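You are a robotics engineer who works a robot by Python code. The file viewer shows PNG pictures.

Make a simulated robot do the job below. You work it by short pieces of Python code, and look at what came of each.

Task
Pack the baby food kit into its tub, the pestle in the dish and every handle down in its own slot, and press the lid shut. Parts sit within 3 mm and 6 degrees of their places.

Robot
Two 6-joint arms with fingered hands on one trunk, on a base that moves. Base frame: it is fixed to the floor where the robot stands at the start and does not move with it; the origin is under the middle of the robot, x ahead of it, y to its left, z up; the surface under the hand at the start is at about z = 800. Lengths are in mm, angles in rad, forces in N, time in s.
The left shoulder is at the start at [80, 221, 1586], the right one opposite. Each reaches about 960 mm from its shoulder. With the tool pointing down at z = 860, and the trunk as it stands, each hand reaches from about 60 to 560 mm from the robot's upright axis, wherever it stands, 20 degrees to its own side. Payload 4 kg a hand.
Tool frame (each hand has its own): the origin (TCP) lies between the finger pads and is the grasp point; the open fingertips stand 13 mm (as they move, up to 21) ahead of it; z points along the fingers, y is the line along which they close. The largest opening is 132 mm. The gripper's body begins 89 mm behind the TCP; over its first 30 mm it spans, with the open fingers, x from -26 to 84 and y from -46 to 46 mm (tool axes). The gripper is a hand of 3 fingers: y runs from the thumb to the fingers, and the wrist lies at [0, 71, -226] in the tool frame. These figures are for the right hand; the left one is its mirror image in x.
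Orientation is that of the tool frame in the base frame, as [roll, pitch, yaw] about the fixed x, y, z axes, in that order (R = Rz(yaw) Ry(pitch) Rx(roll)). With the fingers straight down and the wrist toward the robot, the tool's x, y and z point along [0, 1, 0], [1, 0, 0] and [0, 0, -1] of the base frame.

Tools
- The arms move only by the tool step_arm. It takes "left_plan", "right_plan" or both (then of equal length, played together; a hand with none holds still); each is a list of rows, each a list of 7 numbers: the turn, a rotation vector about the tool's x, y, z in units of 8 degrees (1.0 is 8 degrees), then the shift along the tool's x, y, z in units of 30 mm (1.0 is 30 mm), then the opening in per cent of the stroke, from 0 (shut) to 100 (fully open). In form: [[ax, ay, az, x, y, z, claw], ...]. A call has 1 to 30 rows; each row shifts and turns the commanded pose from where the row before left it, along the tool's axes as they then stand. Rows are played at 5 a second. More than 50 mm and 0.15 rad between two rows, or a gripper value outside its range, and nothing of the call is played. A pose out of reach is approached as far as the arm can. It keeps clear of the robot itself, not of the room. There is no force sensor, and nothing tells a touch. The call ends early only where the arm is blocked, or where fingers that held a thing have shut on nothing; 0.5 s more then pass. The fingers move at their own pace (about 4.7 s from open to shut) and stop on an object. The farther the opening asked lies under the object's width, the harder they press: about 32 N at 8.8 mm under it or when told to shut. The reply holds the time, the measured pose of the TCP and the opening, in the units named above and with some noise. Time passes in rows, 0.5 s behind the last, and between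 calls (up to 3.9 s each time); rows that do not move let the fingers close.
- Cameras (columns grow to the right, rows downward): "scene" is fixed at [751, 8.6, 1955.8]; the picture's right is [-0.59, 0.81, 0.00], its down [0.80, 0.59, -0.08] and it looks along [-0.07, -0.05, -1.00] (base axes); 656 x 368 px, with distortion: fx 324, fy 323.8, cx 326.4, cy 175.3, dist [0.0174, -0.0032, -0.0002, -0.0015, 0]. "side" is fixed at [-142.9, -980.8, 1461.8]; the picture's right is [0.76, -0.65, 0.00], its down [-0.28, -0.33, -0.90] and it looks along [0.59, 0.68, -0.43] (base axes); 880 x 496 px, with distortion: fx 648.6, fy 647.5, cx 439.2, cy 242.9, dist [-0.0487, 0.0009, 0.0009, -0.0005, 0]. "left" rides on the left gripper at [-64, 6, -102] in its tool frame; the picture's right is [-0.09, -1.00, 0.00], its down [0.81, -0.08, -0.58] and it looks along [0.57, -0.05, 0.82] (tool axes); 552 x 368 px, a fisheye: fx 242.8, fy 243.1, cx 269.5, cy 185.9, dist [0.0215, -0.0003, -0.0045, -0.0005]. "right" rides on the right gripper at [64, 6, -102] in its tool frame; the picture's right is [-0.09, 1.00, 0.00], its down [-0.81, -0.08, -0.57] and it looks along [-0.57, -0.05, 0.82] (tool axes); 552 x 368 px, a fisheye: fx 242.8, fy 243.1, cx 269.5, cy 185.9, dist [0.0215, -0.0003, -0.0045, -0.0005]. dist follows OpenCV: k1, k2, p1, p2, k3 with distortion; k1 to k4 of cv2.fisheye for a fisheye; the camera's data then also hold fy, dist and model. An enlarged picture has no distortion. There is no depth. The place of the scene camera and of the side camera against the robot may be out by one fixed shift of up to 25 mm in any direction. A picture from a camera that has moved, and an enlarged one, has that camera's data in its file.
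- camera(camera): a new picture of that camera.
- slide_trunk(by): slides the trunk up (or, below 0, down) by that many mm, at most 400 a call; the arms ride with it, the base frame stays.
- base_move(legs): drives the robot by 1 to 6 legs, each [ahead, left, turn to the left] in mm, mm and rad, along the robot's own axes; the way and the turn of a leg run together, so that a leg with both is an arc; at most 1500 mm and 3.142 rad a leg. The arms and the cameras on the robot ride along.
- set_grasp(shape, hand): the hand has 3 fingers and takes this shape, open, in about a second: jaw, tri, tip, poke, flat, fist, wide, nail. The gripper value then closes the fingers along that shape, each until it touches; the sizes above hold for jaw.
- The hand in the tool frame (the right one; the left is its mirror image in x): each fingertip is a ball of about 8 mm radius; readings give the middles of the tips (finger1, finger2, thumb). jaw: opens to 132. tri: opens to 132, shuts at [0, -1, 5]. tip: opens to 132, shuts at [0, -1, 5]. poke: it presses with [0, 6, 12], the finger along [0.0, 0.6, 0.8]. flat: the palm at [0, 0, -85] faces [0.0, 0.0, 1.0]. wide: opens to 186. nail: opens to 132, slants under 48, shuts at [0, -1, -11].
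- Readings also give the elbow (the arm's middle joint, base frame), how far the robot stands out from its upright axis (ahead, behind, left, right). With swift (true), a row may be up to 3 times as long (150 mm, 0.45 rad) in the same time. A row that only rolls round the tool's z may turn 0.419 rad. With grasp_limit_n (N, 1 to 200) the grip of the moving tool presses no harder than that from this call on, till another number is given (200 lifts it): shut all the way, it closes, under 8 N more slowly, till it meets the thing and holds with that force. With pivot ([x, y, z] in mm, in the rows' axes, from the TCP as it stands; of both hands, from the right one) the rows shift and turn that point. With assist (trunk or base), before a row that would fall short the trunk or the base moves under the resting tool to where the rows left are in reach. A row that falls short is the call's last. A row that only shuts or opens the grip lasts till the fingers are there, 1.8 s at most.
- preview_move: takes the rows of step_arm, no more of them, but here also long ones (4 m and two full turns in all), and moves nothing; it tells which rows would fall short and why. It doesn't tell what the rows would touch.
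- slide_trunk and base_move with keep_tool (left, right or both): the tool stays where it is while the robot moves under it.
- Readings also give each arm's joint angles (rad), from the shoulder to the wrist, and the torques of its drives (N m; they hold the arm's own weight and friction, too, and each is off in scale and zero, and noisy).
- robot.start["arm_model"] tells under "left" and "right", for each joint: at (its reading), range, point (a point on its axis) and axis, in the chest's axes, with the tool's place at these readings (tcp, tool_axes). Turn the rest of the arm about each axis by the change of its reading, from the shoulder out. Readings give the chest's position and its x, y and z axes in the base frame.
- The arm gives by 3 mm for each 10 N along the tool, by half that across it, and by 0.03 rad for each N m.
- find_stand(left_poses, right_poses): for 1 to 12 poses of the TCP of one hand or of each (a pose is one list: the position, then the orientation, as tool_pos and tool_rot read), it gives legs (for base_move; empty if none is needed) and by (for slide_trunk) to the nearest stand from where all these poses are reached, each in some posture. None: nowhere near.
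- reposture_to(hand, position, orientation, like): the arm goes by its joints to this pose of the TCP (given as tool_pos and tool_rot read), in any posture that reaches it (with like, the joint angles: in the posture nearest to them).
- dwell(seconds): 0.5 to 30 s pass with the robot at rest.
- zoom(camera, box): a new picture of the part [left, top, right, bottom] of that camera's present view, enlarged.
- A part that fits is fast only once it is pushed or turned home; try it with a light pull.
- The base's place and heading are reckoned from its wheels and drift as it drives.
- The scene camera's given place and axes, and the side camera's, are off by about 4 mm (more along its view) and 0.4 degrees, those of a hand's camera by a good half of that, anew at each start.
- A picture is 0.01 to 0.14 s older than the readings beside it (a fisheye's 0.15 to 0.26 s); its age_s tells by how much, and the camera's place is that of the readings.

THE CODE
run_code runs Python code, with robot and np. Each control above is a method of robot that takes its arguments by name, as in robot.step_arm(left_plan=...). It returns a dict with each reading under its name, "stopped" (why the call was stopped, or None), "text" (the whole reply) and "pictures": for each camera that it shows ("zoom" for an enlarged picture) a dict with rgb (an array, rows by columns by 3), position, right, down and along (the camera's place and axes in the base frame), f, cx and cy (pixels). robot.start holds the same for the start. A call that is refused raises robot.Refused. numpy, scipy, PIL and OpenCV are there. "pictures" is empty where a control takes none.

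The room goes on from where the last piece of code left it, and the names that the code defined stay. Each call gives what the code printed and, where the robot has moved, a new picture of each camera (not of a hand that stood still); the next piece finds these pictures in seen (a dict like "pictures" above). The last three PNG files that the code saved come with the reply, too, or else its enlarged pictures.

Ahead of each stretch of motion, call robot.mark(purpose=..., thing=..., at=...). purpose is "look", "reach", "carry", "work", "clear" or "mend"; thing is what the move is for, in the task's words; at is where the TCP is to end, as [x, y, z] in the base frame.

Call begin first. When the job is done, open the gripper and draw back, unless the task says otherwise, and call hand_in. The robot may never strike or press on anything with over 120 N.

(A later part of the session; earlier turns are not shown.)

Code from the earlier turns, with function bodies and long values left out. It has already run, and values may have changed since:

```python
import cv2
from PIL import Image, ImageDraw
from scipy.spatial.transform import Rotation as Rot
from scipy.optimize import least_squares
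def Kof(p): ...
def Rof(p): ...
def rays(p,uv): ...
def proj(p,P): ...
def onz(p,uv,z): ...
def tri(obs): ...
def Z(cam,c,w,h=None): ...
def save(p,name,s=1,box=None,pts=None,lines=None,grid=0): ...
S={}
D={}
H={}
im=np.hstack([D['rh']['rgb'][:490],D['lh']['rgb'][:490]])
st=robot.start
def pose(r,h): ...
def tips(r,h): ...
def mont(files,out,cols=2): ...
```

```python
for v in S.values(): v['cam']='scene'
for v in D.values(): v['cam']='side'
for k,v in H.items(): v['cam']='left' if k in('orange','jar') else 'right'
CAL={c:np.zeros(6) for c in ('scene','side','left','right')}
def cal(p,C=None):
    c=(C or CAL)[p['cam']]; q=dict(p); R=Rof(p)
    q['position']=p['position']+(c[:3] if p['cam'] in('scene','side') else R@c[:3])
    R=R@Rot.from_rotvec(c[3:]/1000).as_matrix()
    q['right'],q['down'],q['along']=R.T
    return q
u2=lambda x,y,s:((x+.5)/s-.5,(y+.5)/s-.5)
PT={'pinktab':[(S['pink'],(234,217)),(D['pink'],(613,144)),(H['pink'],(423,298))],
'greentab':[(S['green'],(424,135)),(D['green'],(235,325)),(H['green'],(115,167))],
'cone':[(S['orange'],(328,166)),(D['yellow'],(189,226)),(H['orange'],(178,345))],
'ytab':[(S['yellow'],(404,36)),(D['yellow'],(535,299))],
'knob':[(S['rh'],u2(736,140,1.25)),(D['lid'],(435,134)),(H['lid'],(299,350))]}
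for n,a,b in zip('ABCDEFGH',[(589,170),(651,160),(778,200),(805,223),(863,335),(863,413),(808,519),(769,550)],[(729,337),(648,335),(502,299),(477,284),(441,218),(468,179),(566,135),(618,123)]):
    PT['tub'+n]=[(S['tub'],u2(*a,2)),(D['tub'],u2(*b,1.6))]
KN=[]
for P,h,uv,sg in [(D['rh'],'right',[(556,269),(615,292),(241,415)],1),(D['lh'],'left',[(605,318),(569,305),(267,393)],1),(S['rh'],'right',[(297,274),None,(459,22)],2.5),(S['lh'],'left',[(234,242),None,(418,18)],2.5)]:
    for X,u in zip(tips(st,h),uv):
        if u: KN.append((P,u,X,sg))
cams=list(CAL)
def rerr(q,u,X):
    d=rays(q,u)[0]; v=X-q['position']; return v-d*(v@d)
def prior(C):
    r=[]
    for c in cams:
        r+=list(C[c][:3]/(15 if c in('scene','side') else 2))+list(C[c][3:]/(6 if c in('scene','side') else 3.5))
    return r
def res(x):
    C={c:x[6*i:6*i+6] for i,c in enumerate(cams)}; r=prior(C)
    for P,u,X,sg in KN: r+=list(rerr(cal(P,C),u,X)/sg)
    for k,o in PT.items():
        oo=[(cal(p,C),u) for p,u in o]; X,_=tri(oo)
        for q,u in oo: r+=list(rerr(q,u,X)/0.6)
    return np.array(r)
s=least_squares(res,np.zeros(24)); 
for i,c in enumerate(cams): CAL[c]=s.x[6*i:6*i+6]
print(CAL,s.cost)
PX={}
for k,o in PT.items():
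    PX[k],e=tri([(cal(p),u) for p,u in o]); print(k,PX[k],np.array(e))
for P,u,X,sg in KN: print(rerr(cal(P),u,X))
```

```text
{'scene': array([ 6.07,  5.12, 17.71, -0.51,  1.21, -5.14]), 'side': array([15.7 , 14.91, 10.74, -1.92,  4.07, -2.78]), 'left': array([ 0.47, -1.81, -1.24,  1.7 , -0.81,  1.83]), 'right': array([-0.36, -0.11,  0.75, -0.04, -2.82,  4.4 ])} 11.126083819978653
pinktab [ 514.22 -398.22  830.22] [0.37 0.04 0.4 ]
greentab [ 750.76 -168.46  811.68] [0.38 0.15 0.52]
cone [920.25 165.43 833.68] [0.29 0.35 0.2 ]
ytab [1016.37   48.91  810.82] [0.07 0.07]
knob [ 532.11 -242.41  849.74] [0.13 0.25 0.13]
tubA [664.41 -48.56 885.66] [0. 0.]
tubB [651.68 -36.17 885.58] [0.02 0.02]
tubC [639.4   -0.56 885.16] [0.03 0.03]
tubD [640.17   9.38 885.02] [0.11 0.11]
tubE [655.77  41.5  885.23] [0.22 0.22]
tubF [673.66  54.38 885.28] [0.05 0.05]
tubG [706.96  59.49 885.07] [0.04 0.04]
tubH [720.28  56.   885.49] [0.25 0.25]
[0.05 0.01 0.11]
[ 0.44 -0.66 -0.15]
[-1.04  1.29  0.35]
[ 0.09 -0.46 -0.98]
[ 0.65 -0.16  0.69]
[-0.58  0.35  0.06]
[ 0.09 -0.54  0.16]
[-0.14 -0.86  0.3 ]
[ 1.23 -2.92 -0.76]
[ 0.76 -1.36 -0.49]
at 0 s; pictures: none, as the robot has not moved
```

```python
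from scipy.ndimage import map_coordinates, gaussian_filter, gaussian_filter1d
def circ(c,r,a=None):
    a=np.linspace(0,2*np.pi,121) if a is None else np.asarray(a)
    return np.c_[c[0]+r*np.cos(a),c[1]+r*np.sin(a),np.full(len(a),c[2])]
def edges(p,P,N,w,sign=0,chan=None,thr=2.0):
    # P 3D pts, N 3D normals (mm); search +-w mm; sign>0: brighter along N
    q=cal(p); a=proj(q,P); b=proj(q,P+N)
    t=np.gradient(a,axis=0); t/=np.linalg.norm(t,axis=1)[:,None]+1e-9
    n=np.c_[-t[:,1],t[:,0]]; sc=np.sum(n*(b-a),1); n*=np.sign(sc)[:,None]; sc=np.abs(sc)
    im=np.array(p['rgb'],float); g=gaussian_filter(im.mean(2) if chan is None else im@np.array(chan,float),0.7)
    out=[]; idx=[]
    for i in range(len(a)):
        W=max(w*sc[i],2.0); s=np.arange(-W-.5,W+.5,0.25); xy=a[i]+s[:,None]*n[i]
        if xy.min()<1 or xy[:,0].max()>g.shape[1]-2 or xy[:,1].max()>g.shape[0]-2: continue
        v=map_coordinates(g,[xy[:,1],xy[:,0]],order=1); d=gaussian_filter1d(v,2,order=1,mode='nearest')*4
        d=np.abs(d) if sign==0 else d*sign; j=np.argmax(d)
        if d[j]>thr and 2<j<len(s)-3: out.append(xy[j]); idx.append(i)
    return np.array(out).reshape(-1,2),np.array(idx)
def cedges(p,c,r,w,sign,a=None,**k):
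    a=np.linspace(0,2*np.pi,121) if a is None else a
    return edges(p,circ(c,r,a),np.c_[np.cos(a),np.sin(a),0*a],w,sign,**k)[0]
def cres(q,uv,c,r):
    # distance of ray from circle, mm
    if len(uv)==0: return np.zeros(0)
    d=rays(q,uv); t=(c[2]-q['position'][2])/d[:,2]; X=q['position']+d*t[:,None]
    v=X[:,:2]-c[:2]; rr=np.linalg.norm(v,axis=1); n=v/rr[:,None]; dn=np.sum(d[:,:2]*n,1)
    return (rr-r)*np.abs(d[:,2])/np.hypot(dn,d[:,2])
OB={}
OB['tub']=dict(c=onz(cal(S['tub']),(327.5,185.5),885.3)[0],ro=60,ri=56,v=[S['tub'],D['tub']])
OB['pink']=dict(c=onz(cal(S['pink']),(324.5,133),830.2)[0],ro=38,ri=35,v=[S['pink'],D['pink'],H['pink']])
OB['green']=dict(c=onz(cal(S['green']),(309.5,188),813)[0],ro=44,ri=41,v=[S['green'],D['green'],H['green']])
OB['yellow']=dict(c=onz(cal(S['yellow']),(302.5,121),812)[0],ro=51,ri=48,v=[S['yellow'],D['yellow']])
OB['orange']=dict(c=onz(cal(S['orange']),(326.5,163),812)[0],ro=55,ri=52,v=[S['orange'],D['yellow'],H['orange']])
def fitrim(o,ws=(2.5,1.5,1,1)):
    for w in ws:
        E=[(p,cedges(p,o['c'],o['ro'],w,-1),cedges(p,o['c'],o['ri'],w,1)) for p in o['v']]
        f=lambda x:np.concatenate([np.r_[cres(cal(p),a,x[:3],x[3]),cres(cal(p),b,x[:3],x[4])] for p,a,b in E])
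        s=least_squares(f,np.r_[o['c'],o['ro'],o['ri']],loss='cauchy',f_scale=0.3)
        o['c'],o['ro'],o['ri']=s.x[:3],s.x[3],s.x[4]
    o['E']=E; return np.median(np.abs(f(s.x)))
fs=[]
for k,o in OB.items():
    e=fitrim(o); print(k,o['c'],round(o['ro'],2),round(o['ri'],2),round(e,2))
    for p,a,b in o['E']:
        q=cal(p); m=proj(q,o['c'])[0].astype(int); fs.append(f't{len(fs)}.png')
        save(p,fs[-1],1.25,box=(m[0]-180,m[1]-140,m[0]+180,m[1]+140),lines=[proj(q,circ(o['c'],o['ro'])),proj(q,circ(o['c'],o['ri']))])
mont(fs,'a.png',4)
```

```text
tub [698.99   0.14 885.6 ] 60.0 55.26 0.14
pink [ 440.39 -386.51  830.87] 39.02 35.96 0.14
green [ 816.79 -204.56  813.64] 44.3 41.28 0.19
yellow [1089.36   29.64  813.49] 49.43 46.32 0.14
orange [920.83 165.73 812.18] 54.43 51.36 0.22
at 0 s; pictures: a.png
```

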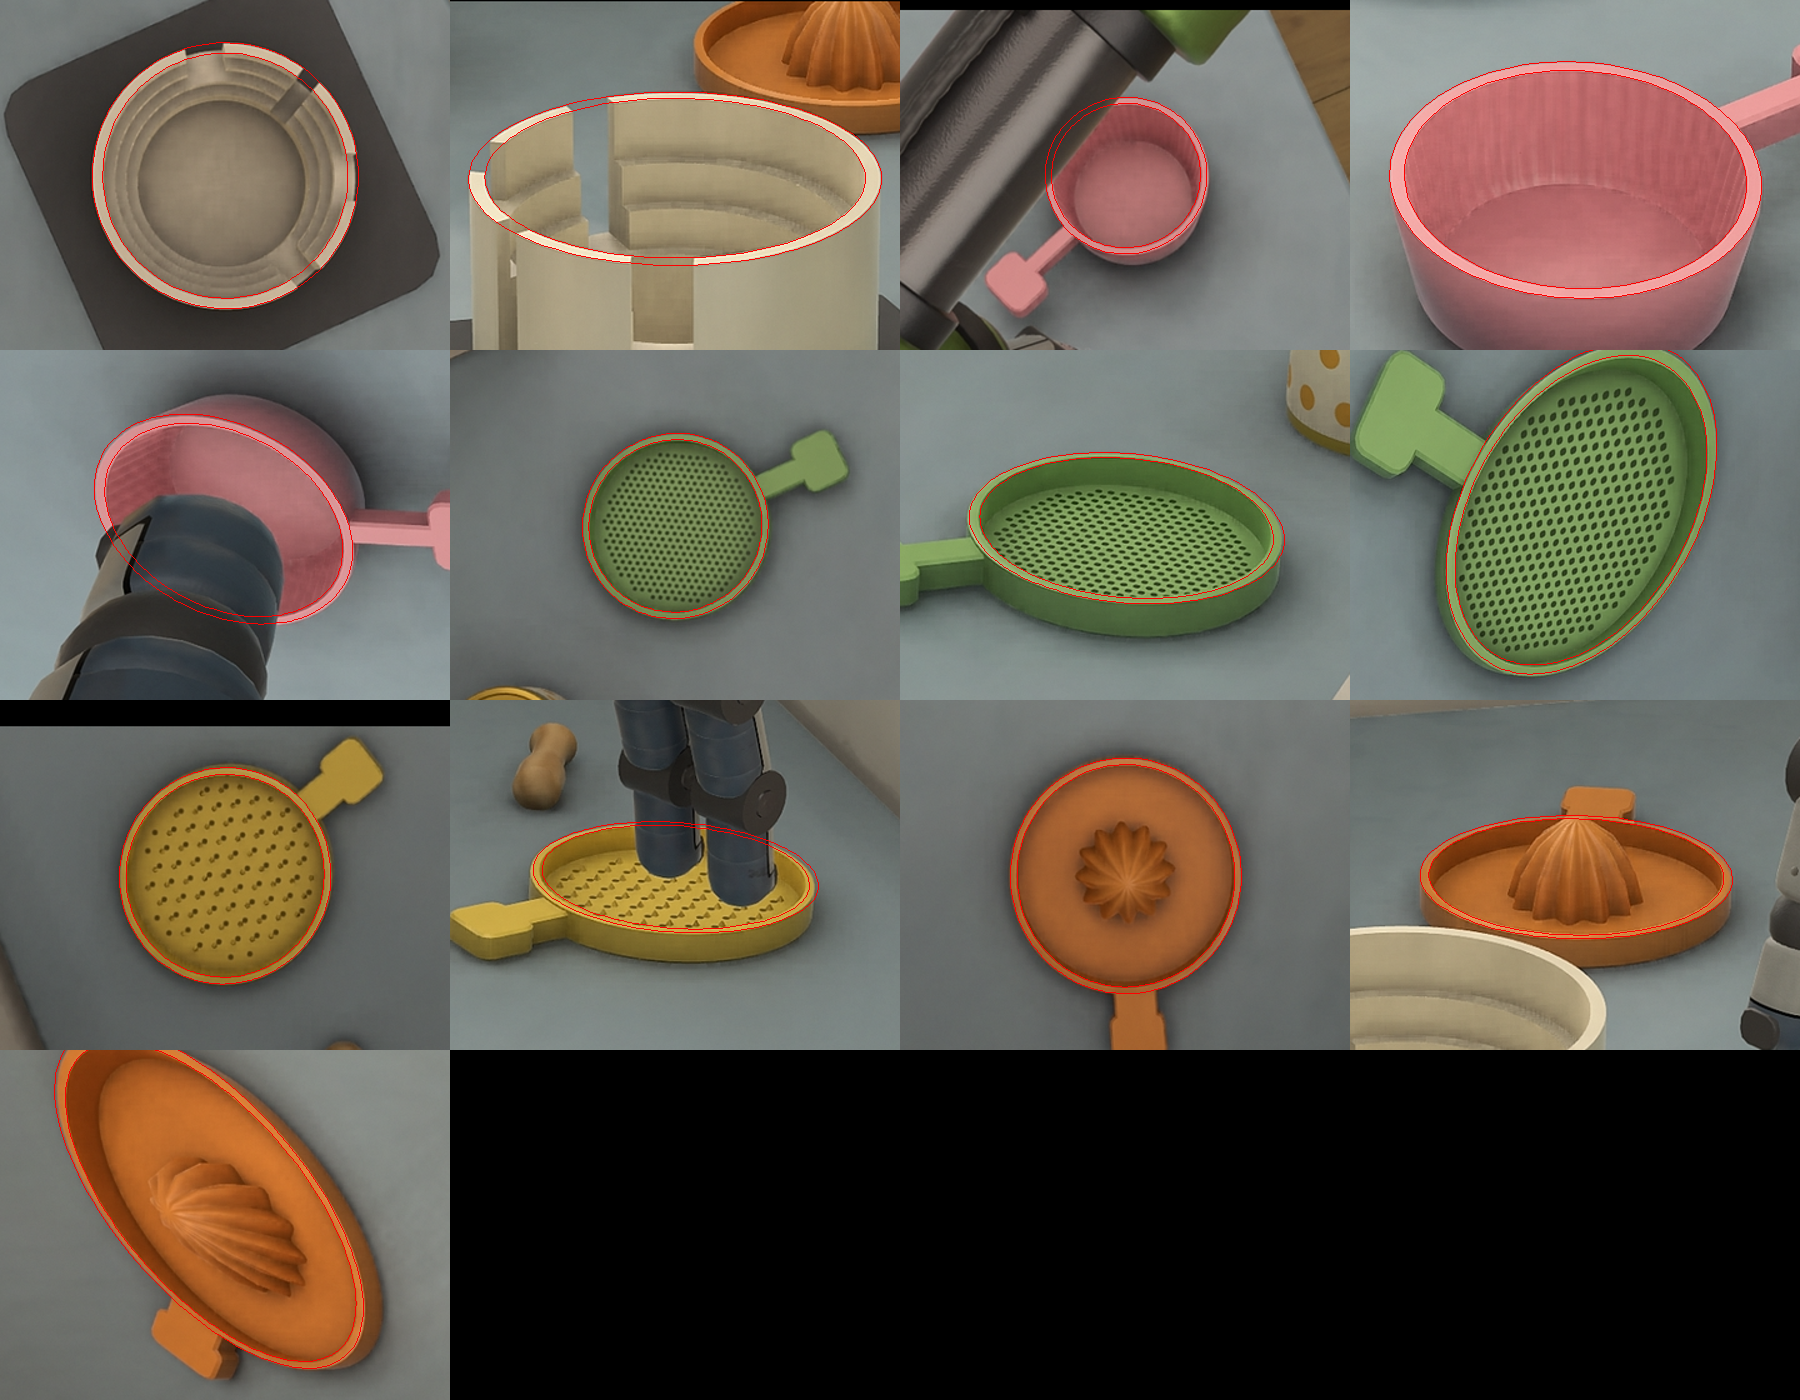

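```python
def cylunwrap(p,c,r,a0,a1,z0,z1,s=8):
    q=cal(p); a=np.radians(np.linspace(a0,a1,int(abs(a1-a0)*np.pi/180*r*s))); z=np.arange(z1,z0,-1/s)
    A,Zz=np.meshgrid(a,z); P=np.c_[c[0]+r*np.cos(A.ravel()),c[1]+r*np.sin(A.ravel()),Zz.ravel()]
    uv=proj(q,P).reshape(*A.shape,2).astype(np.float32)
    return cv2.remap(np.array(p['rgb'],np.uint8),uv[...,0],uv[...,1],cv2.INTER_CUBIC),z
def zedges(p,c,r,near,z0,z1,da=15,off=0):
    from scipy.signal import find_peaks
    v=cal(p)['position']-c; a=np.degrees(np.arctan2(v[1],v[0]))+(0 if near else 180)+off
    im,z=cylunwrap(p,c,r,a-da,a+da,z0,z1); pr=im.astype(float).mean(1)
    d=np.linalg.norm(gaussian_filter1d(pr,2,axis=0,order=1),axis=1)*8
    i,_=find_peaks(d,height=8,prominence=5); return [(round(float(z[j]),1),int(d[j])) for j in i]
for k,p in [('green',D['green']),('yellow',D['yellow']),('orange',D['yellow']),('green',H['green']),('orange',H['orange'])]:
    o=OB[k]; print(k,'outer',zedges(p,o['c'],o['ro']-.1,True,792,820),'inner',zedges(p,o['c'],o['ri']+.1,False,795,820,8,45 if k!='green' else 0))
o=OB['tub']; print('tub',zedges(D['tub'],o['c'],59.8,True,790,890,5,0))
for r in(55.5,50.5,45.5): print(r,zedges(D['tub'],o['c'],r,False,825,890,8,0))
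def ortho(p,c,ang,z,x0,x1,y0,y1,s=6,grid=10):
    q=cal(p); u=np.array([np.cos(ang),np.sin(ang)]); v=np.array([-u[1],u[0]])
    X,Y=np.meshgrid(np.arange(x0,x1,1/s),np.arange(y1,y0,-1/s))
    P=np.c_[np.array(c[:2])+X.ravel()[:,None]*u+Y.ravel()[:,None]*v,np.full(X.size,z)]
    uv=proj(q,P).reshape(*X.shape,2).astype(np.float32)
    im=Image.fromarray(cv2.remap(np.array(p['rgb'],np.uint8),uv[...,0],uv[...,1],cv2.INTER_CUBIC))
    if grid:
        d=ImageDraw.Draw(im)
        for x in range(int(np.ceil(x0/grid))*grid,int(x1),grid):
            d.text(((x-x0)*s+2,0),str(x),fill='cyan')
            for y in range(int(np.ceil(y0/grid))*grid,int(y1),grid):
                a,b=(x-x0)*s,(y1-y)*s; d.line([a-2,b,a+2,b],fill='blue'); d.line([a,b-2,a,b+2],fill='blue'); d.text((0,b-5),str(y),fill='cyan')
    return im
for k,a in [('pink',-9),('green',151.3),('yellow',165.2),('orange',41)]: OB[k]['a']=np.radians(a)
for n,(k,z) in enumerate([('pink',830.5),('green',811.5),('yellow',811.5),('orange',811)]):
    ortho(S[k],OB[k]['c'],OB[k]['a'],z,-10,100,-30,30,8).save(f't{n}.png')
ortho(H['pink'],OB['pink']['c'],OB['pink']['a'],830.5,-10,100,-30,30,8).save('t4.png')
ortho(H['green'],OB['green']['c'],OB['green']['a'],811.5,-10,100,-30,30,8).save('t5.png')
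mont([f't{n}.png' for n in range(6)],'a.png')
save(D['tub'],'b.png',4.5,box=(265,60,615,340),grid=10)
st['pictures']['scene']['cam']='scene'; st['pictures']['side']['cam']='side'
ortho(st['pictures']['scene'],(0,0),0,800,-300,1400,-900,900,0.5,100).save('t0.png')
ortho(st['pictures']['scene'],(0,0),0,0,-700,1100,-800,1000,0.5,100).save('t1.png')
mont(['t0.png','t1.png'],'c.png')
```

```text
green outer [(819.8, 38), (819.1, 72), (818.2, 76), (817.4, 75), (816.6, 73), (815.8, 112), (815.0, 17), (814.4, 20), (813.5, 147), (812.6, 12), (803.4, 52), (802.6, 45), (801.1, 30)] inner [(815.0, 57), (813.9, 168), (813.1, 23), (804.6, 48), (803.1, 14), (802.0, 56), (801.1, 90), (800.2, 73), (799.5, 97), (798.6, 97), (797.8, 93), (796.9, 79), (796.0, 96), (795.4, 45)]
yellow outer [(819.8, 32), (818.9, 44), (816.5, 37), (814.8, 41), (813.0, 125), (812.0, 18), (802.8, 97), (801.9, 83), (800.0, 26)] inner [(814.9, 118), (813.8, 136), (812.8, 14), (805.4, 13), (804.4, 58), (802.1, 13), (800.8, 16), (799.4, 37), (797.2, 18), (795.5, 39)]
orange outer [(818.0, 37), (814.9, 11), (814.0, 97), (812.1, 128), (807.9, 24), (802.0, 33), (801.1, 38), (799.1, 15)] inner [(813.6, 77), (812.5, 144), (811.5, 17), (804.1, 13), (803.1, 71), (800.8, 10)]
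green outer [(819.2, 14), (814.4, 15), (812.8, 94), (810.9, 14), (802.1, 9)] inner [(817.8, 70), (814.8, 22), (813.6, 118), (812.6, 17), (805.0, 10), (803.9, 44), (801.2, 12), (798.0, 15), (795.5, 9)]
orange outer [(817.1, 9), (815.8, 51), (812.9, 20), (811.5, 100), (801.4, 21)] inner [(814.8, 20), (812.0, 71), (802.4, 31)]
tub [(889.0, 31), (875.2, 8), (866.9, 9), (861.9, 14), (861.1, 253), (860.4, 31), (854.8, 9), (853.9, 90), (816.6, 9), (808.1, 10), (807.0, 12), (806.1, 142), (804.4, 19), (803.2, 29)]
55.5 [(888.4, 27), (887.5, 260), (886.6, 22), (886.2, 13), (885.5, 170), (884.6, 18), (870.5, 15), (868.2, 15), (866.9, 10), (866.1, 16), (865.0, 12), (864.2, 79), (853.4, 19), (851.2, 36), (849.0, 63), (840.9, 12), (837.4, 17), (835.8, 30), (833.5, 28), (830.1, 26)]
50.5 [(889.6, 232), (888.9, 23), (887.8, 168), (886.9, 18), (872.8, 15), (870.6, 15), (869.2, 10), (868.4, 16), (867.4, 11), (866.6, 79), (855.6, 19), (853.6, 37), (851.2, 63), (843.2, 12), (839.8, 16), (838.1, 30), (835.9, 30), (832.6, 21)]
45.5 [(889.8, 95), (889.1, 17), (875.0, 16), (872.9, 15), (871.5, 11), (870.8, 17), (868.9, 79), (857.9, 19), (856.0, 37), (853.6, 64), (852.8, 10), (845.6, 12), (842.1, 16), (840.6, 29), (838.4, 31), (835.0, 15)]
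at 0 s; pictures: a.png, b.png, c.png
```

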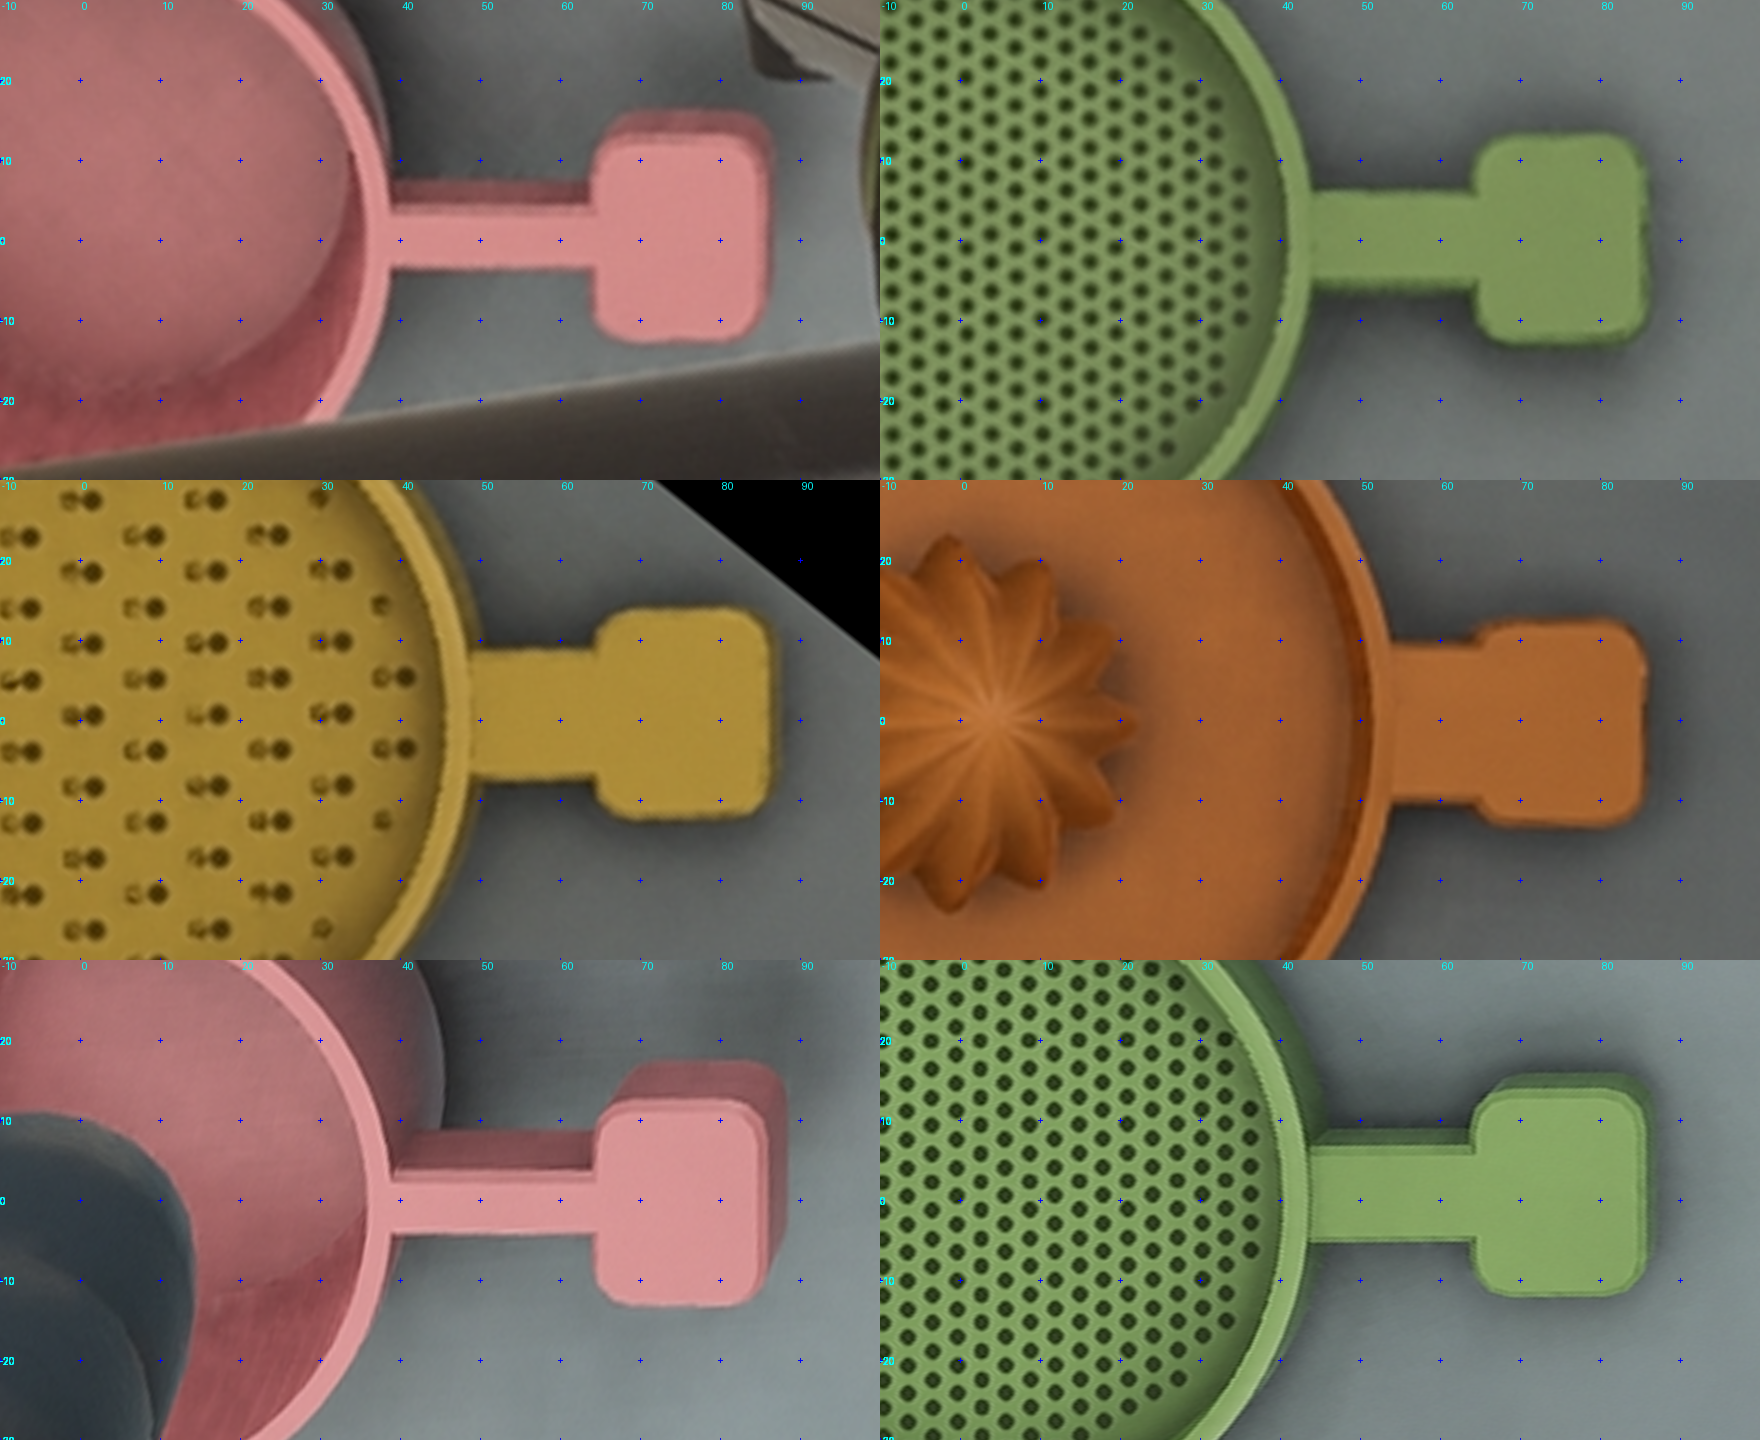

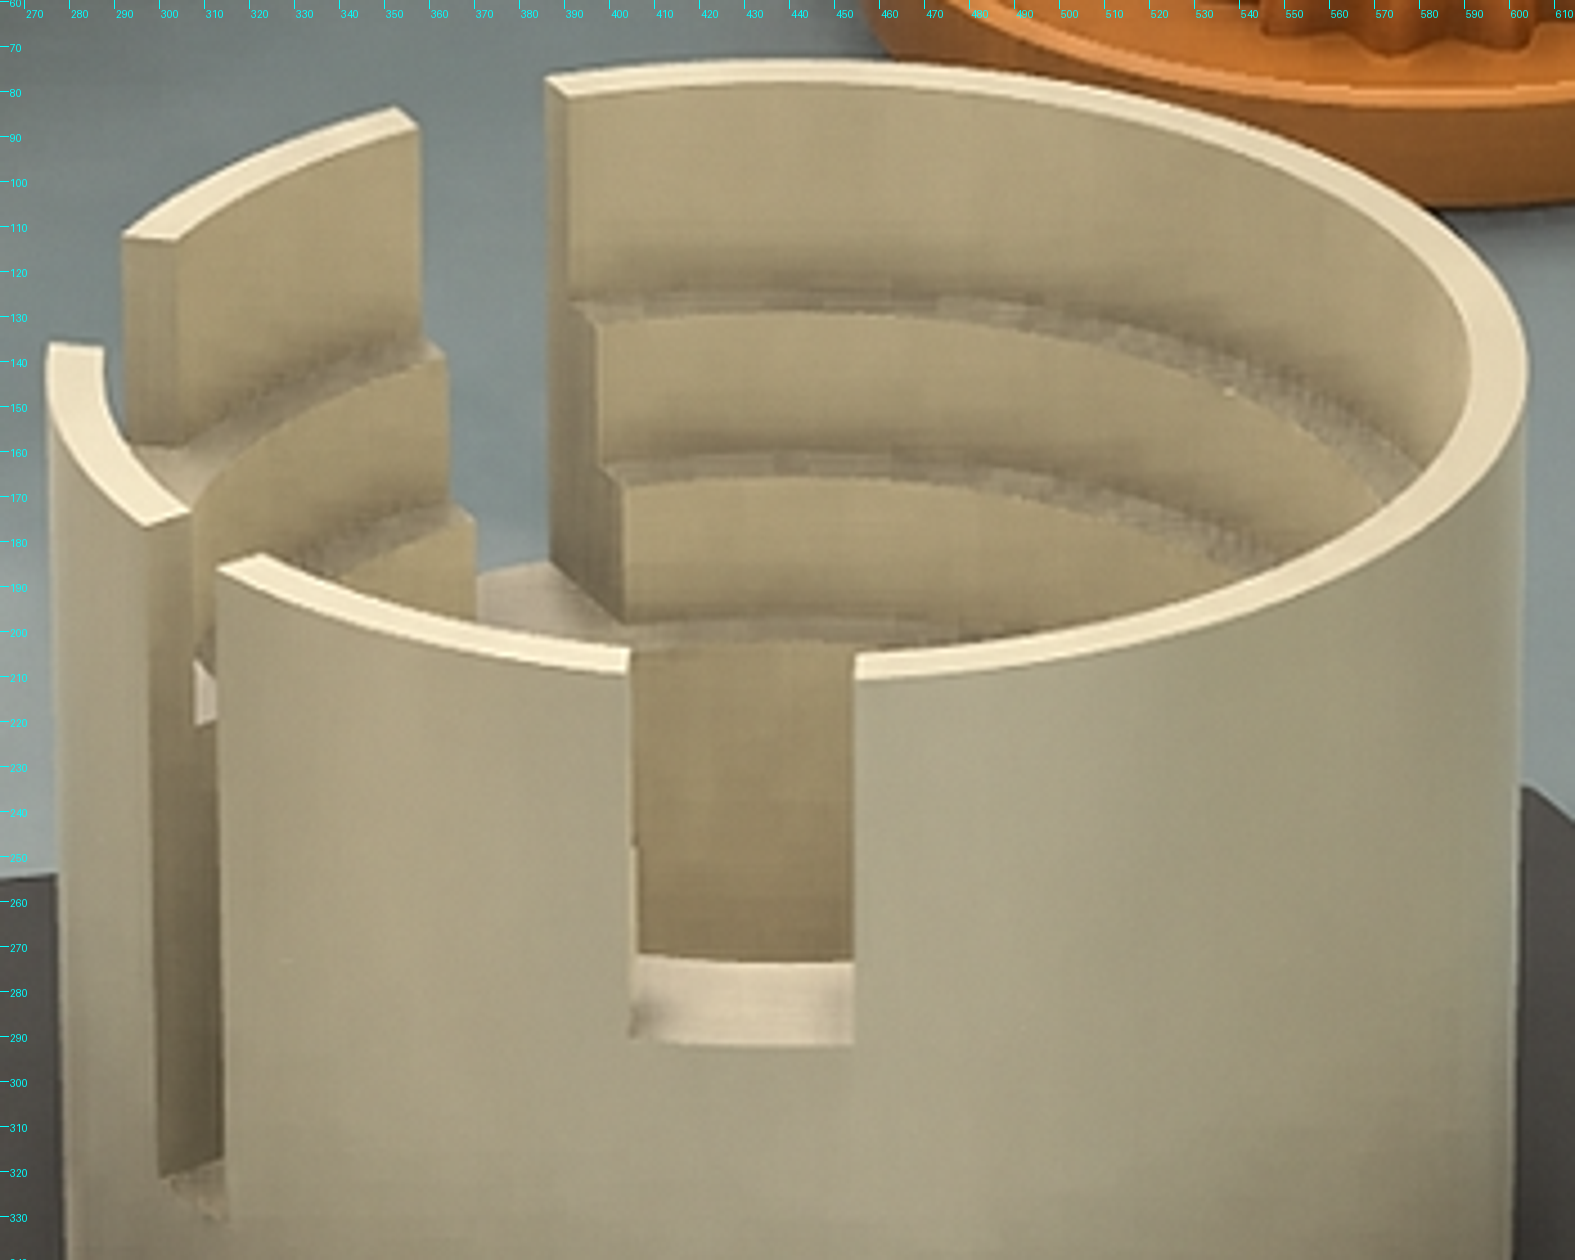

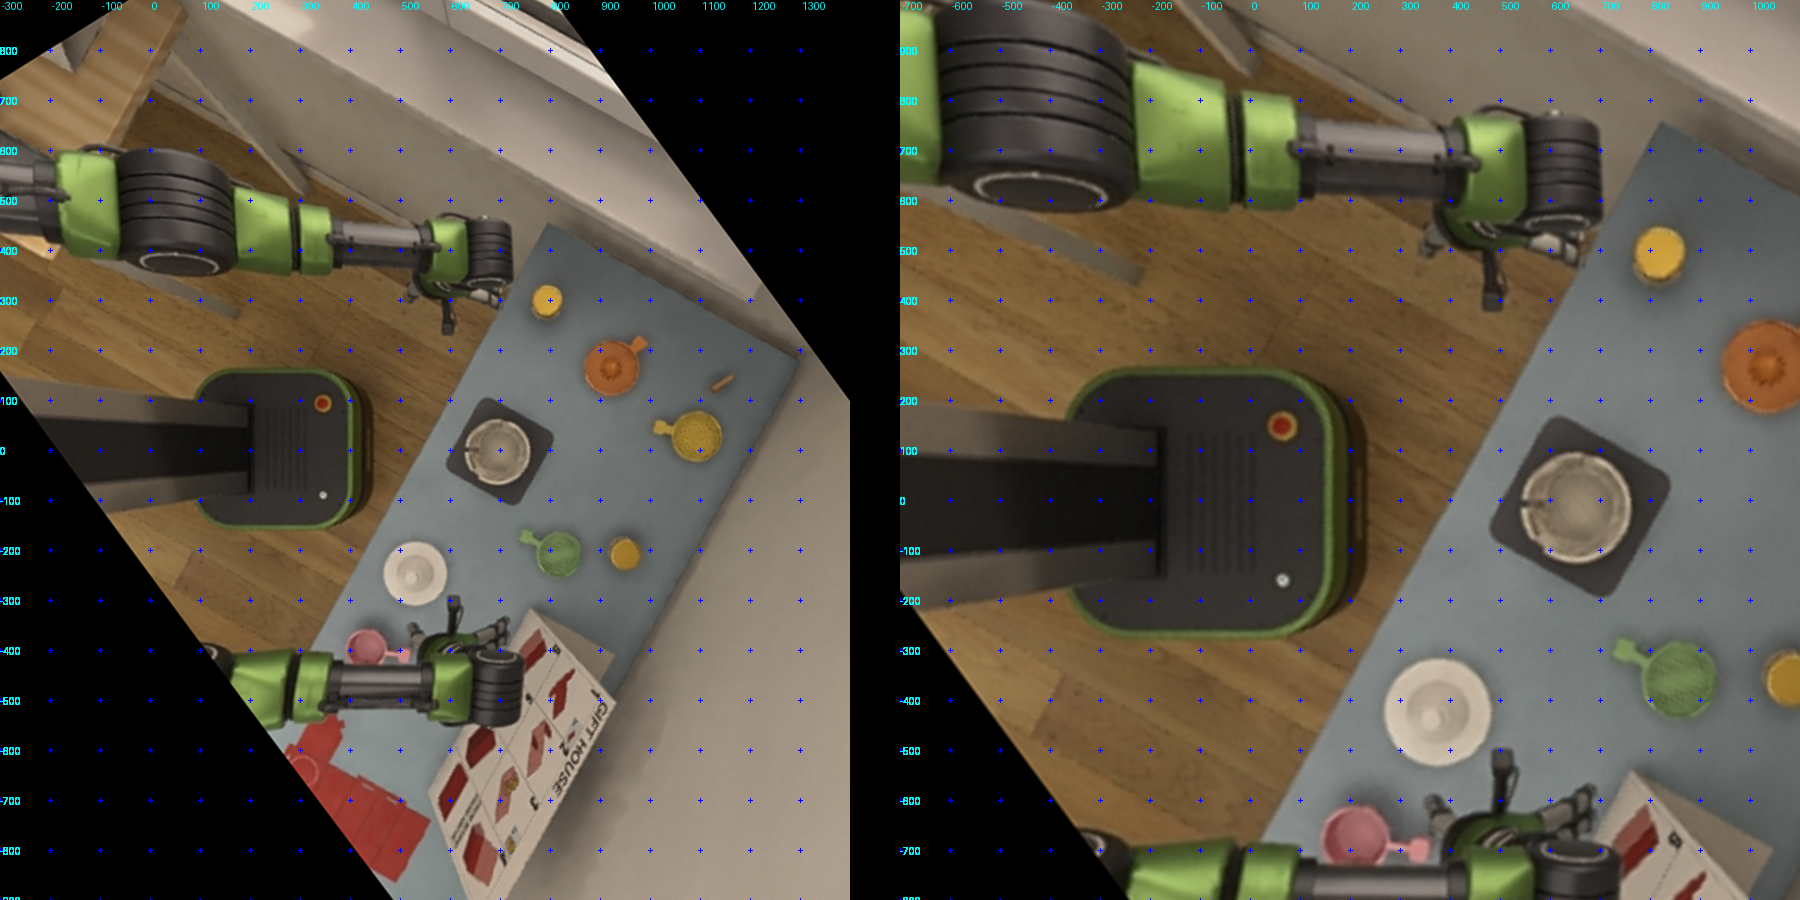

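```python
AM=st['arm_model']
def fk(h,q):
    m=AM[h]; R=np.eye(3); t=np.zeros(3); pts=[]
    for i in range(7):
        p=np.array(m['point'][i]); a=np.array(m['axis'][i]); pts.append(R@p+t)
        if i==2: continue
        Ri=Rot.from_rotvec(a/np.linalg.norm(a)*(q[i]-m['at'][i])).as_matrix()
        t=t+R@(p-Ri@p); R=R@Ri
    return R@np.array(m['tcp'])+t, R@np.array(m['tool_axes']).T, pts
wrap=lambda a:(a+np.pi)%(2*np.pi)-np.pi
def Rdown(psi,tilt=0):
    y=np.array([np.cos(psi),np.sin(psi),0]); z=np.array([0,0,-1.]); R=np.c_[np.cross(y,z),y,z]
    return R@Rot.from_rotvec([tilt,0,0]).as_matrix()
m=AM['left']; P_=np.array(m['point']); L1=np.linalg.norm(P_[3]-P_[1]); L2=np.linalg.norm(P_[5]-P_[3])
pit=lambda v:np.arctan2(v[2],np.hypot(v[0],v[1]))
U0=pit(P_[3]-P_[1])-m['at'][1]; F0=pit(P_[5]-P_[3])-m['at'][1]-m['at'][3]; A0=pit(-np.array(m['axis'][4]))-m['at'][1]-m['at'][3]
def ik(h,p,R,bx,by,bt,cz):
    # vectorised over base; returns q (..,7), reach
    sg=1 if h=='left' else -1
    w=np.array(p)+R@[0,70.6,-225.7]; a=R@[0,-0.6428,0.766]; xt=R[:,0]
    sx=bx+82.6*np.cos(bt)-sg*221*np.sin(bt); sy=by+82.6*np.sin(bt)+sg*221*np.cos(bt)
    az=np.arctan2(w[1]-sy,w[0]-sx); r=np.hypot(w[1]-sy,w[0]-sx); dz=w[2]-cz; d=np.hypot(r,dz)
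    e=np.arccos(np.clip((d*d-L1*L1-L2*L2)/(2*L1*L2),-1,1)); up=np.arctan2(dz,r)-np.arctan2(L2*np.sin(e),L1+L2*np.cos(e))
    q2=up-U0; q4=up+e-F0-q2; fp=q2+q4+A0; az=az+0*fp
    f=np.stack([np.cos(az)*np.cos(fp),np.sin(az)*np.cos(fp),np.sin(fp)],-1); n0=np.stack([np.sin(az),-np.cos(az),0*az],-1)
    q6=-np.arccos(f@a); n=np.cross(a,f); n/=np.linalg.norm(n,axis=-1)[...,None]
    q5=np.arctan2(np.sum(np.cross(n0,n)*f,-1),np.sum(n0*n,-1))*-sg
    q7=np.arctan2(np.cross(n,-xt)@a,n@-xt)*-sg
    return np.stack([sg*wrap(az-bt),q2,0*q2,q4,q5,q6,q7],-1),d
for h in('left','right'):
    print(ik(h,*pose(st,h),-2.9,-.9,.003,1585.2),st[h+'_joint angles'])
for k,da in [('pink',.2),('green',.3),('yellow',.8),('orange',-.2)]: OB[k]['a']+=np.radians(da)
SL={'green':75.85,'orange':125.85,'pink':175.85,'yellow':225.85}
SEAT={'pink':809.6,'green':840.6,'yellow':853.6,'orange':866.6}
pe=onz(cal(S['yellow']),[(397,253),(392,351)],810); print(pe,np.linalg.norm(pe[1]-pe[0]),np.degrees(np.arctan2(*(pe[1]-pe[0])[[1,0]])))
uvec=lambda a:np.array([np.cos(a),np.sin(a),0])
def margin(q,d):
    return np.minimum.reduce([(718-d)/100,2.007-np.abs(q[...,5]),np.abs(q[...,5])-.25,3.0-np.abs(q[...,6]),2.86-np.abs(q[...,4]),1.6-q[...,0],q[...,0]+1.2,q[...,1]+0.9,2.5-q[...,3]])
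def poses(k,opt):
    T=OB['tub']['c']*[1,1,0]
    if k in SL:
        o=OB[k]; rg=(o['ri']+86)/2; gz=37 if k=='pink' else 22; a1=np.radians(SL[k]); f=np.pi if opt=='A' else 0
        tl=0 if k=='pink' else np.radians(-3.5 if opt=='A' else 2)
        p0=o['c']*[1,1,0]+rg*uvec(o['a']); p1=T+rg*uvec(a1)
        return [[(p0+[0,0,801+gz+dz],Rdown(o['a']+f,tl)) for dz in(0,30)],[(p1+[0,0,z+gz],Rdown(a1+f,tl)) for z in(898,SEAT[k])]]
    if k=='pestle': return [[(pe.mean(0)*[1,1,0]+[0,0,z],Rdown(np.radians(33+opt[0]))) for z in(818,850)],[(T+[0,0,z],Rdown(np.radians(opt[1]))) for z in(830,920)]]
    if k=='lid': return [[(PX['knob']*[1,1,0]+[0,0,z],Rdown(np.radians(opt))) for z in(848,900)],[(T+[0,0,z],Rdown(np.radians(opt))) for z in(915,950)]]
BX,BY,BT=np.meshgrid(np.arange(100,620,20.),np.arange(-200,420,20.),np.radians(np.arange(-70,21,7.5)),indexing='ij')
ok=(0.879*BX-0.477*BY<370)&(0.477*BX+0.879*BY<520); BX,BY,BT=BX[ok],BY[ok],BT[ok]
CZ=np.arange(1585,1280,-30.)
OPT={k:['A','B'] for k in SL}; OPT['pestle']=[(a,b) for a in(-90,90) for b in range(-180,180,45)]; OPT['lid']=list(range(-180,180,45))
M={}
for k in OPT:
    for h in('left','right'):
        for o in OPT[k]:
            M[k,h,o]=np.array([np.minimum.reduce([margin(*ik(h,p,R,BX[:,None],BY[:,None],BT[:,None],CZ[None])) for p,R in g]) for g in poses(k,o)])
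def report(fun):
    best={k:np.max([fun(v) for kk,v in M.items() if kk[0]==k],0) for k in OPT}; tot=np.min(list(best.values()),0)
    for i in np.argsort(-tot.ravel())[:6]:
        ii=np.unravel_index(i,tot.shape); print(round(tot[ii],2),BX[ii[0]],BY[ii[0]],round(np.degrees(BT[ii[0]])),CZ[ii[1]] if len(ii)>1 else '',[max([(round(float(fun(v)[ii]),2),kk) for kk,v in M.items() if kk[0]==k],key=lambda t:t[0]) for k in OPT])
report(lambda v:v.min(0)); print(); report(lambda v:v.min(0).max(1))
```

```text
(array([ 0.06,  0.92,  0.  ,  0.21, -0.04, -1.84, -0.06]), np.float64(727.523464238973)) [0.065, 0.92, 0.0, 0.227, -0.044, -1.841, -0.061]
(array([ 0.1 ,  0.92,  0.  ,  0.34, -0.07, -1.97, -0.1 ]), np.float64(719.4450633014497)) [0.099, 0.867, 0.0, 0.466, -0.07, -2.026, -0.106]
[[1118.03  120.38  810.  ]
 [1163.88  151.39  810.  ]] 55.34865548172916 34.073015422598516
0.14 480.0 180.0 -25 1525.0 [(0.16, ('green', 'left', 'B')), (0.14, ('orange', 'right', 'A')), (0.19, ('pink', 'right', 'B')), (0.24, ('yellow', 'right', 'B')), (0.39, ('pestle', 'left', (90, 45))), (0.25, ('lid', 'right', 135))]
0.13 520.0 200.0 -32 1525.0 [(0.16, ('green', 'left', 'B')), (0.13, ('orange', 'right', 'A')), (0.13, ('pink', 'right', 'B')), (0.26, ('yellow', 'right', 'B')), (0.33, ('pestle', 'left', (90, 45))), (0.21, ('lid', 'right', 135))]
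0.13 480.0 200.0 -25 1525.0 [(0.15, ('green', 'left', 'B')), (0.13, ('orange', 'right', 'A')), (0.16, ('pink', 'right', 'B')), (0.27, ('yellow', 'right', 'B')), (0.35, ('pestle', 'left', (90, 45))), (0.3, ('lid', 'right', 135))]
0.11 500.0 180.0 -25 1525.0 [(0.11, ('green', 'left', 'B')), (0.2, ('orange', 'right', 'A')), (0.12, ('pink', 'right', 'B')), (0.2, ('yellow', 'right', 'B')), (0.33, ('pestle', 'left', (90, 45))), (0.26, ('lid', 'right', -180))]
0.11 500.0 180.0 -25 1495.0 [(0.11, ('green', 'left', 'B')), (0.13, ('orange', 'right', 'A')), (0.12, ('pink', 'right', 'B')), (0.19, ('yellow', 'right', 'B')), (0.33, ('pestle', 'left', (90, 45))), (0.2, ('lid', 'right', 135))]
0.11 460.0 160.0 -18 1495.0 [(0.11, ('green', 'left', 'B')), (0.15, ('orange', 'right', 'A')), (0.13, ('pink', 'right', 'B')), (0.2, ('yellow', 'right', 'B')), (0.3, ('pestle', 'left', (90, 45))), (0.2, ('lid', 'right', -180))]

0.22 400.0 200.0 -25  [(0.31, ('green', 'left', 'B')), (0.22, ('orange', 'left', 'B')), (0.28, ('pink', 'right', 'B')), (0.22, ('yellow', 'right', 'B')), (0.32, ('pestle', 'left', (90, 45))), (0.29, ('lid', 'right', -135))]
0.2 400.0 180.0 -18  [(0.22, ('green', 'left', 'B')), (0.2, ('orange', 'left', 'B')), (0.28, ('pink', 'right', 'B')), (0.24, ('yellow', 'right', 'B')), (0.29, ('pestle', 'left', (90, 90))), (0.31, ('lid', 'right', 135))]
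0.2 400.0 180.0 -25  [(0.32, ('green', 'left', 'B')), (0.24, ('orange', 'left', 'B')), (0.25, ('pink', 'right', 'B')), (0.2, ('yellow', 'right', 'B')), (0.33, ('pestle', 'left', (90, 135))), (0.32, ('lid', 'right', -135))]
0.19 380.0 200.0 -25  [(0.34, ('green', 'left', 'B')), (0.2, ('orange', 'left', 'B')), (0.25, ('pink', 'right', 'B')), (0.19, ('yellow', 'right', 'B')), (0.29, ('pestle', 'left', (90, 90))), (0.33, ('lid', 'right', -135))]
0.18 400.0 200.0 -18  [(0.21, ('green', 'left', 'B')), (0.18, ('orange', 'left', 'B')), (0.3, ('pink', 'right', 'B')), (0.25, ('yellow', 'right', 'B')), (0.27, ('pestle', 'left', (90, 90))), (0.35, ('lid', 'right', 135))]
0.18 400.0 160.0 -18  [(0.23, ('green', 'left', 'B')), (0.18, ('orange', 'left', 'B')), (0.26, ('pink', 'right', 'B')), (0.23, ('yellow', 'right', 'B')), (0.32, ('pestle', 'left', (90, 90))), (0.3, ('lid', 'right', -180))]
at 0 s; pictures: none, as the robot has not moved
```

```python
def margin(q,d):
    return np.minimum.reduce([(724-d)/100,2.007-np.abs(q[...,5]),np.abs(q[...,5])-.2,3.0-np.abs(q[...,6]),2.86-np.abs(q[...,4]),1.35-q[...,0],q[...,0]+1.3,q[...,1]+0.9,2.5-q[...,3]])
TH=np.radians(-28.5)
def maps(bt,keys,name):
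    U,V=np.meshgrid(np.arange(400,-60,-20.),np.arange(660,-260,-20.),indexing='ij')
    X=U*np.cos(TH)-V*np.sin(TH); Y=U*np.sin(TH)+V*np.cos(TH); fs=[]
    for k,h,o in keys:
        g=poses(k,o); Q=[[ik(h,p,R,X[...,None],Y[...,None],bt,CZ) for p,R in gg] for gg in g]
        mm=np.minimum.reduce([margin(*a) for gg in Q for a in gg]); j=mm.argmax(-1); mx=mm.max(-1)
        d7=np.take_along_axis(np.abs(Q[0][0][0][...,6]-Q[1][0][0][...,6]),j[...,None],-1)[...,0]
        c=np.clip(mx/0.5,0,1)*255; im=np.stack([c*(d7>3.3),c*(d7<=3.3),(mx>0.1)*j*25],-1).astype(np.uint8)
        im=Image.fromarray(im).resize((U.shape[1]*9,U.shape[0]*9),0); d=ImageDraw.Draw(im); d.text((150,190),f'{k} {h} {o}',fill='white'); d.rectangle([0,0,im.width-1,im.height-1],outline='gray')
        for v in range(-200,700,100):
            d.text(((660-v)/20*9,0),str(v),fill='yellow')
            for u in range(0,400,100): d.point(((660-v)/20*9+4,(400-u)/20*9+4),fill='white'); d.text((0,(400-u)/20*9),str(u),fill='yellow')
        fs.append(f't{len(fs)}.png'); im.save(fs[-1])
    mont(fs,name,4)
keys=[(k,h,o) for k in('pink','green','yellow','orange') for h in('left','right') for o in 'AB']+[('pestle','left',(90,60)),('pestle','left',(-90,-135)),('pestle','right',(90,90)),('pestle','right',(-90,-90)),('lid','right',90),('lid','right',-120),('lid','right',135),('lid','left',45)]
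maps(TH,keys,'a.png'); maps(0,keys,'b.png')
```

```text
at 0 s; pictures: a.png, b.png
```

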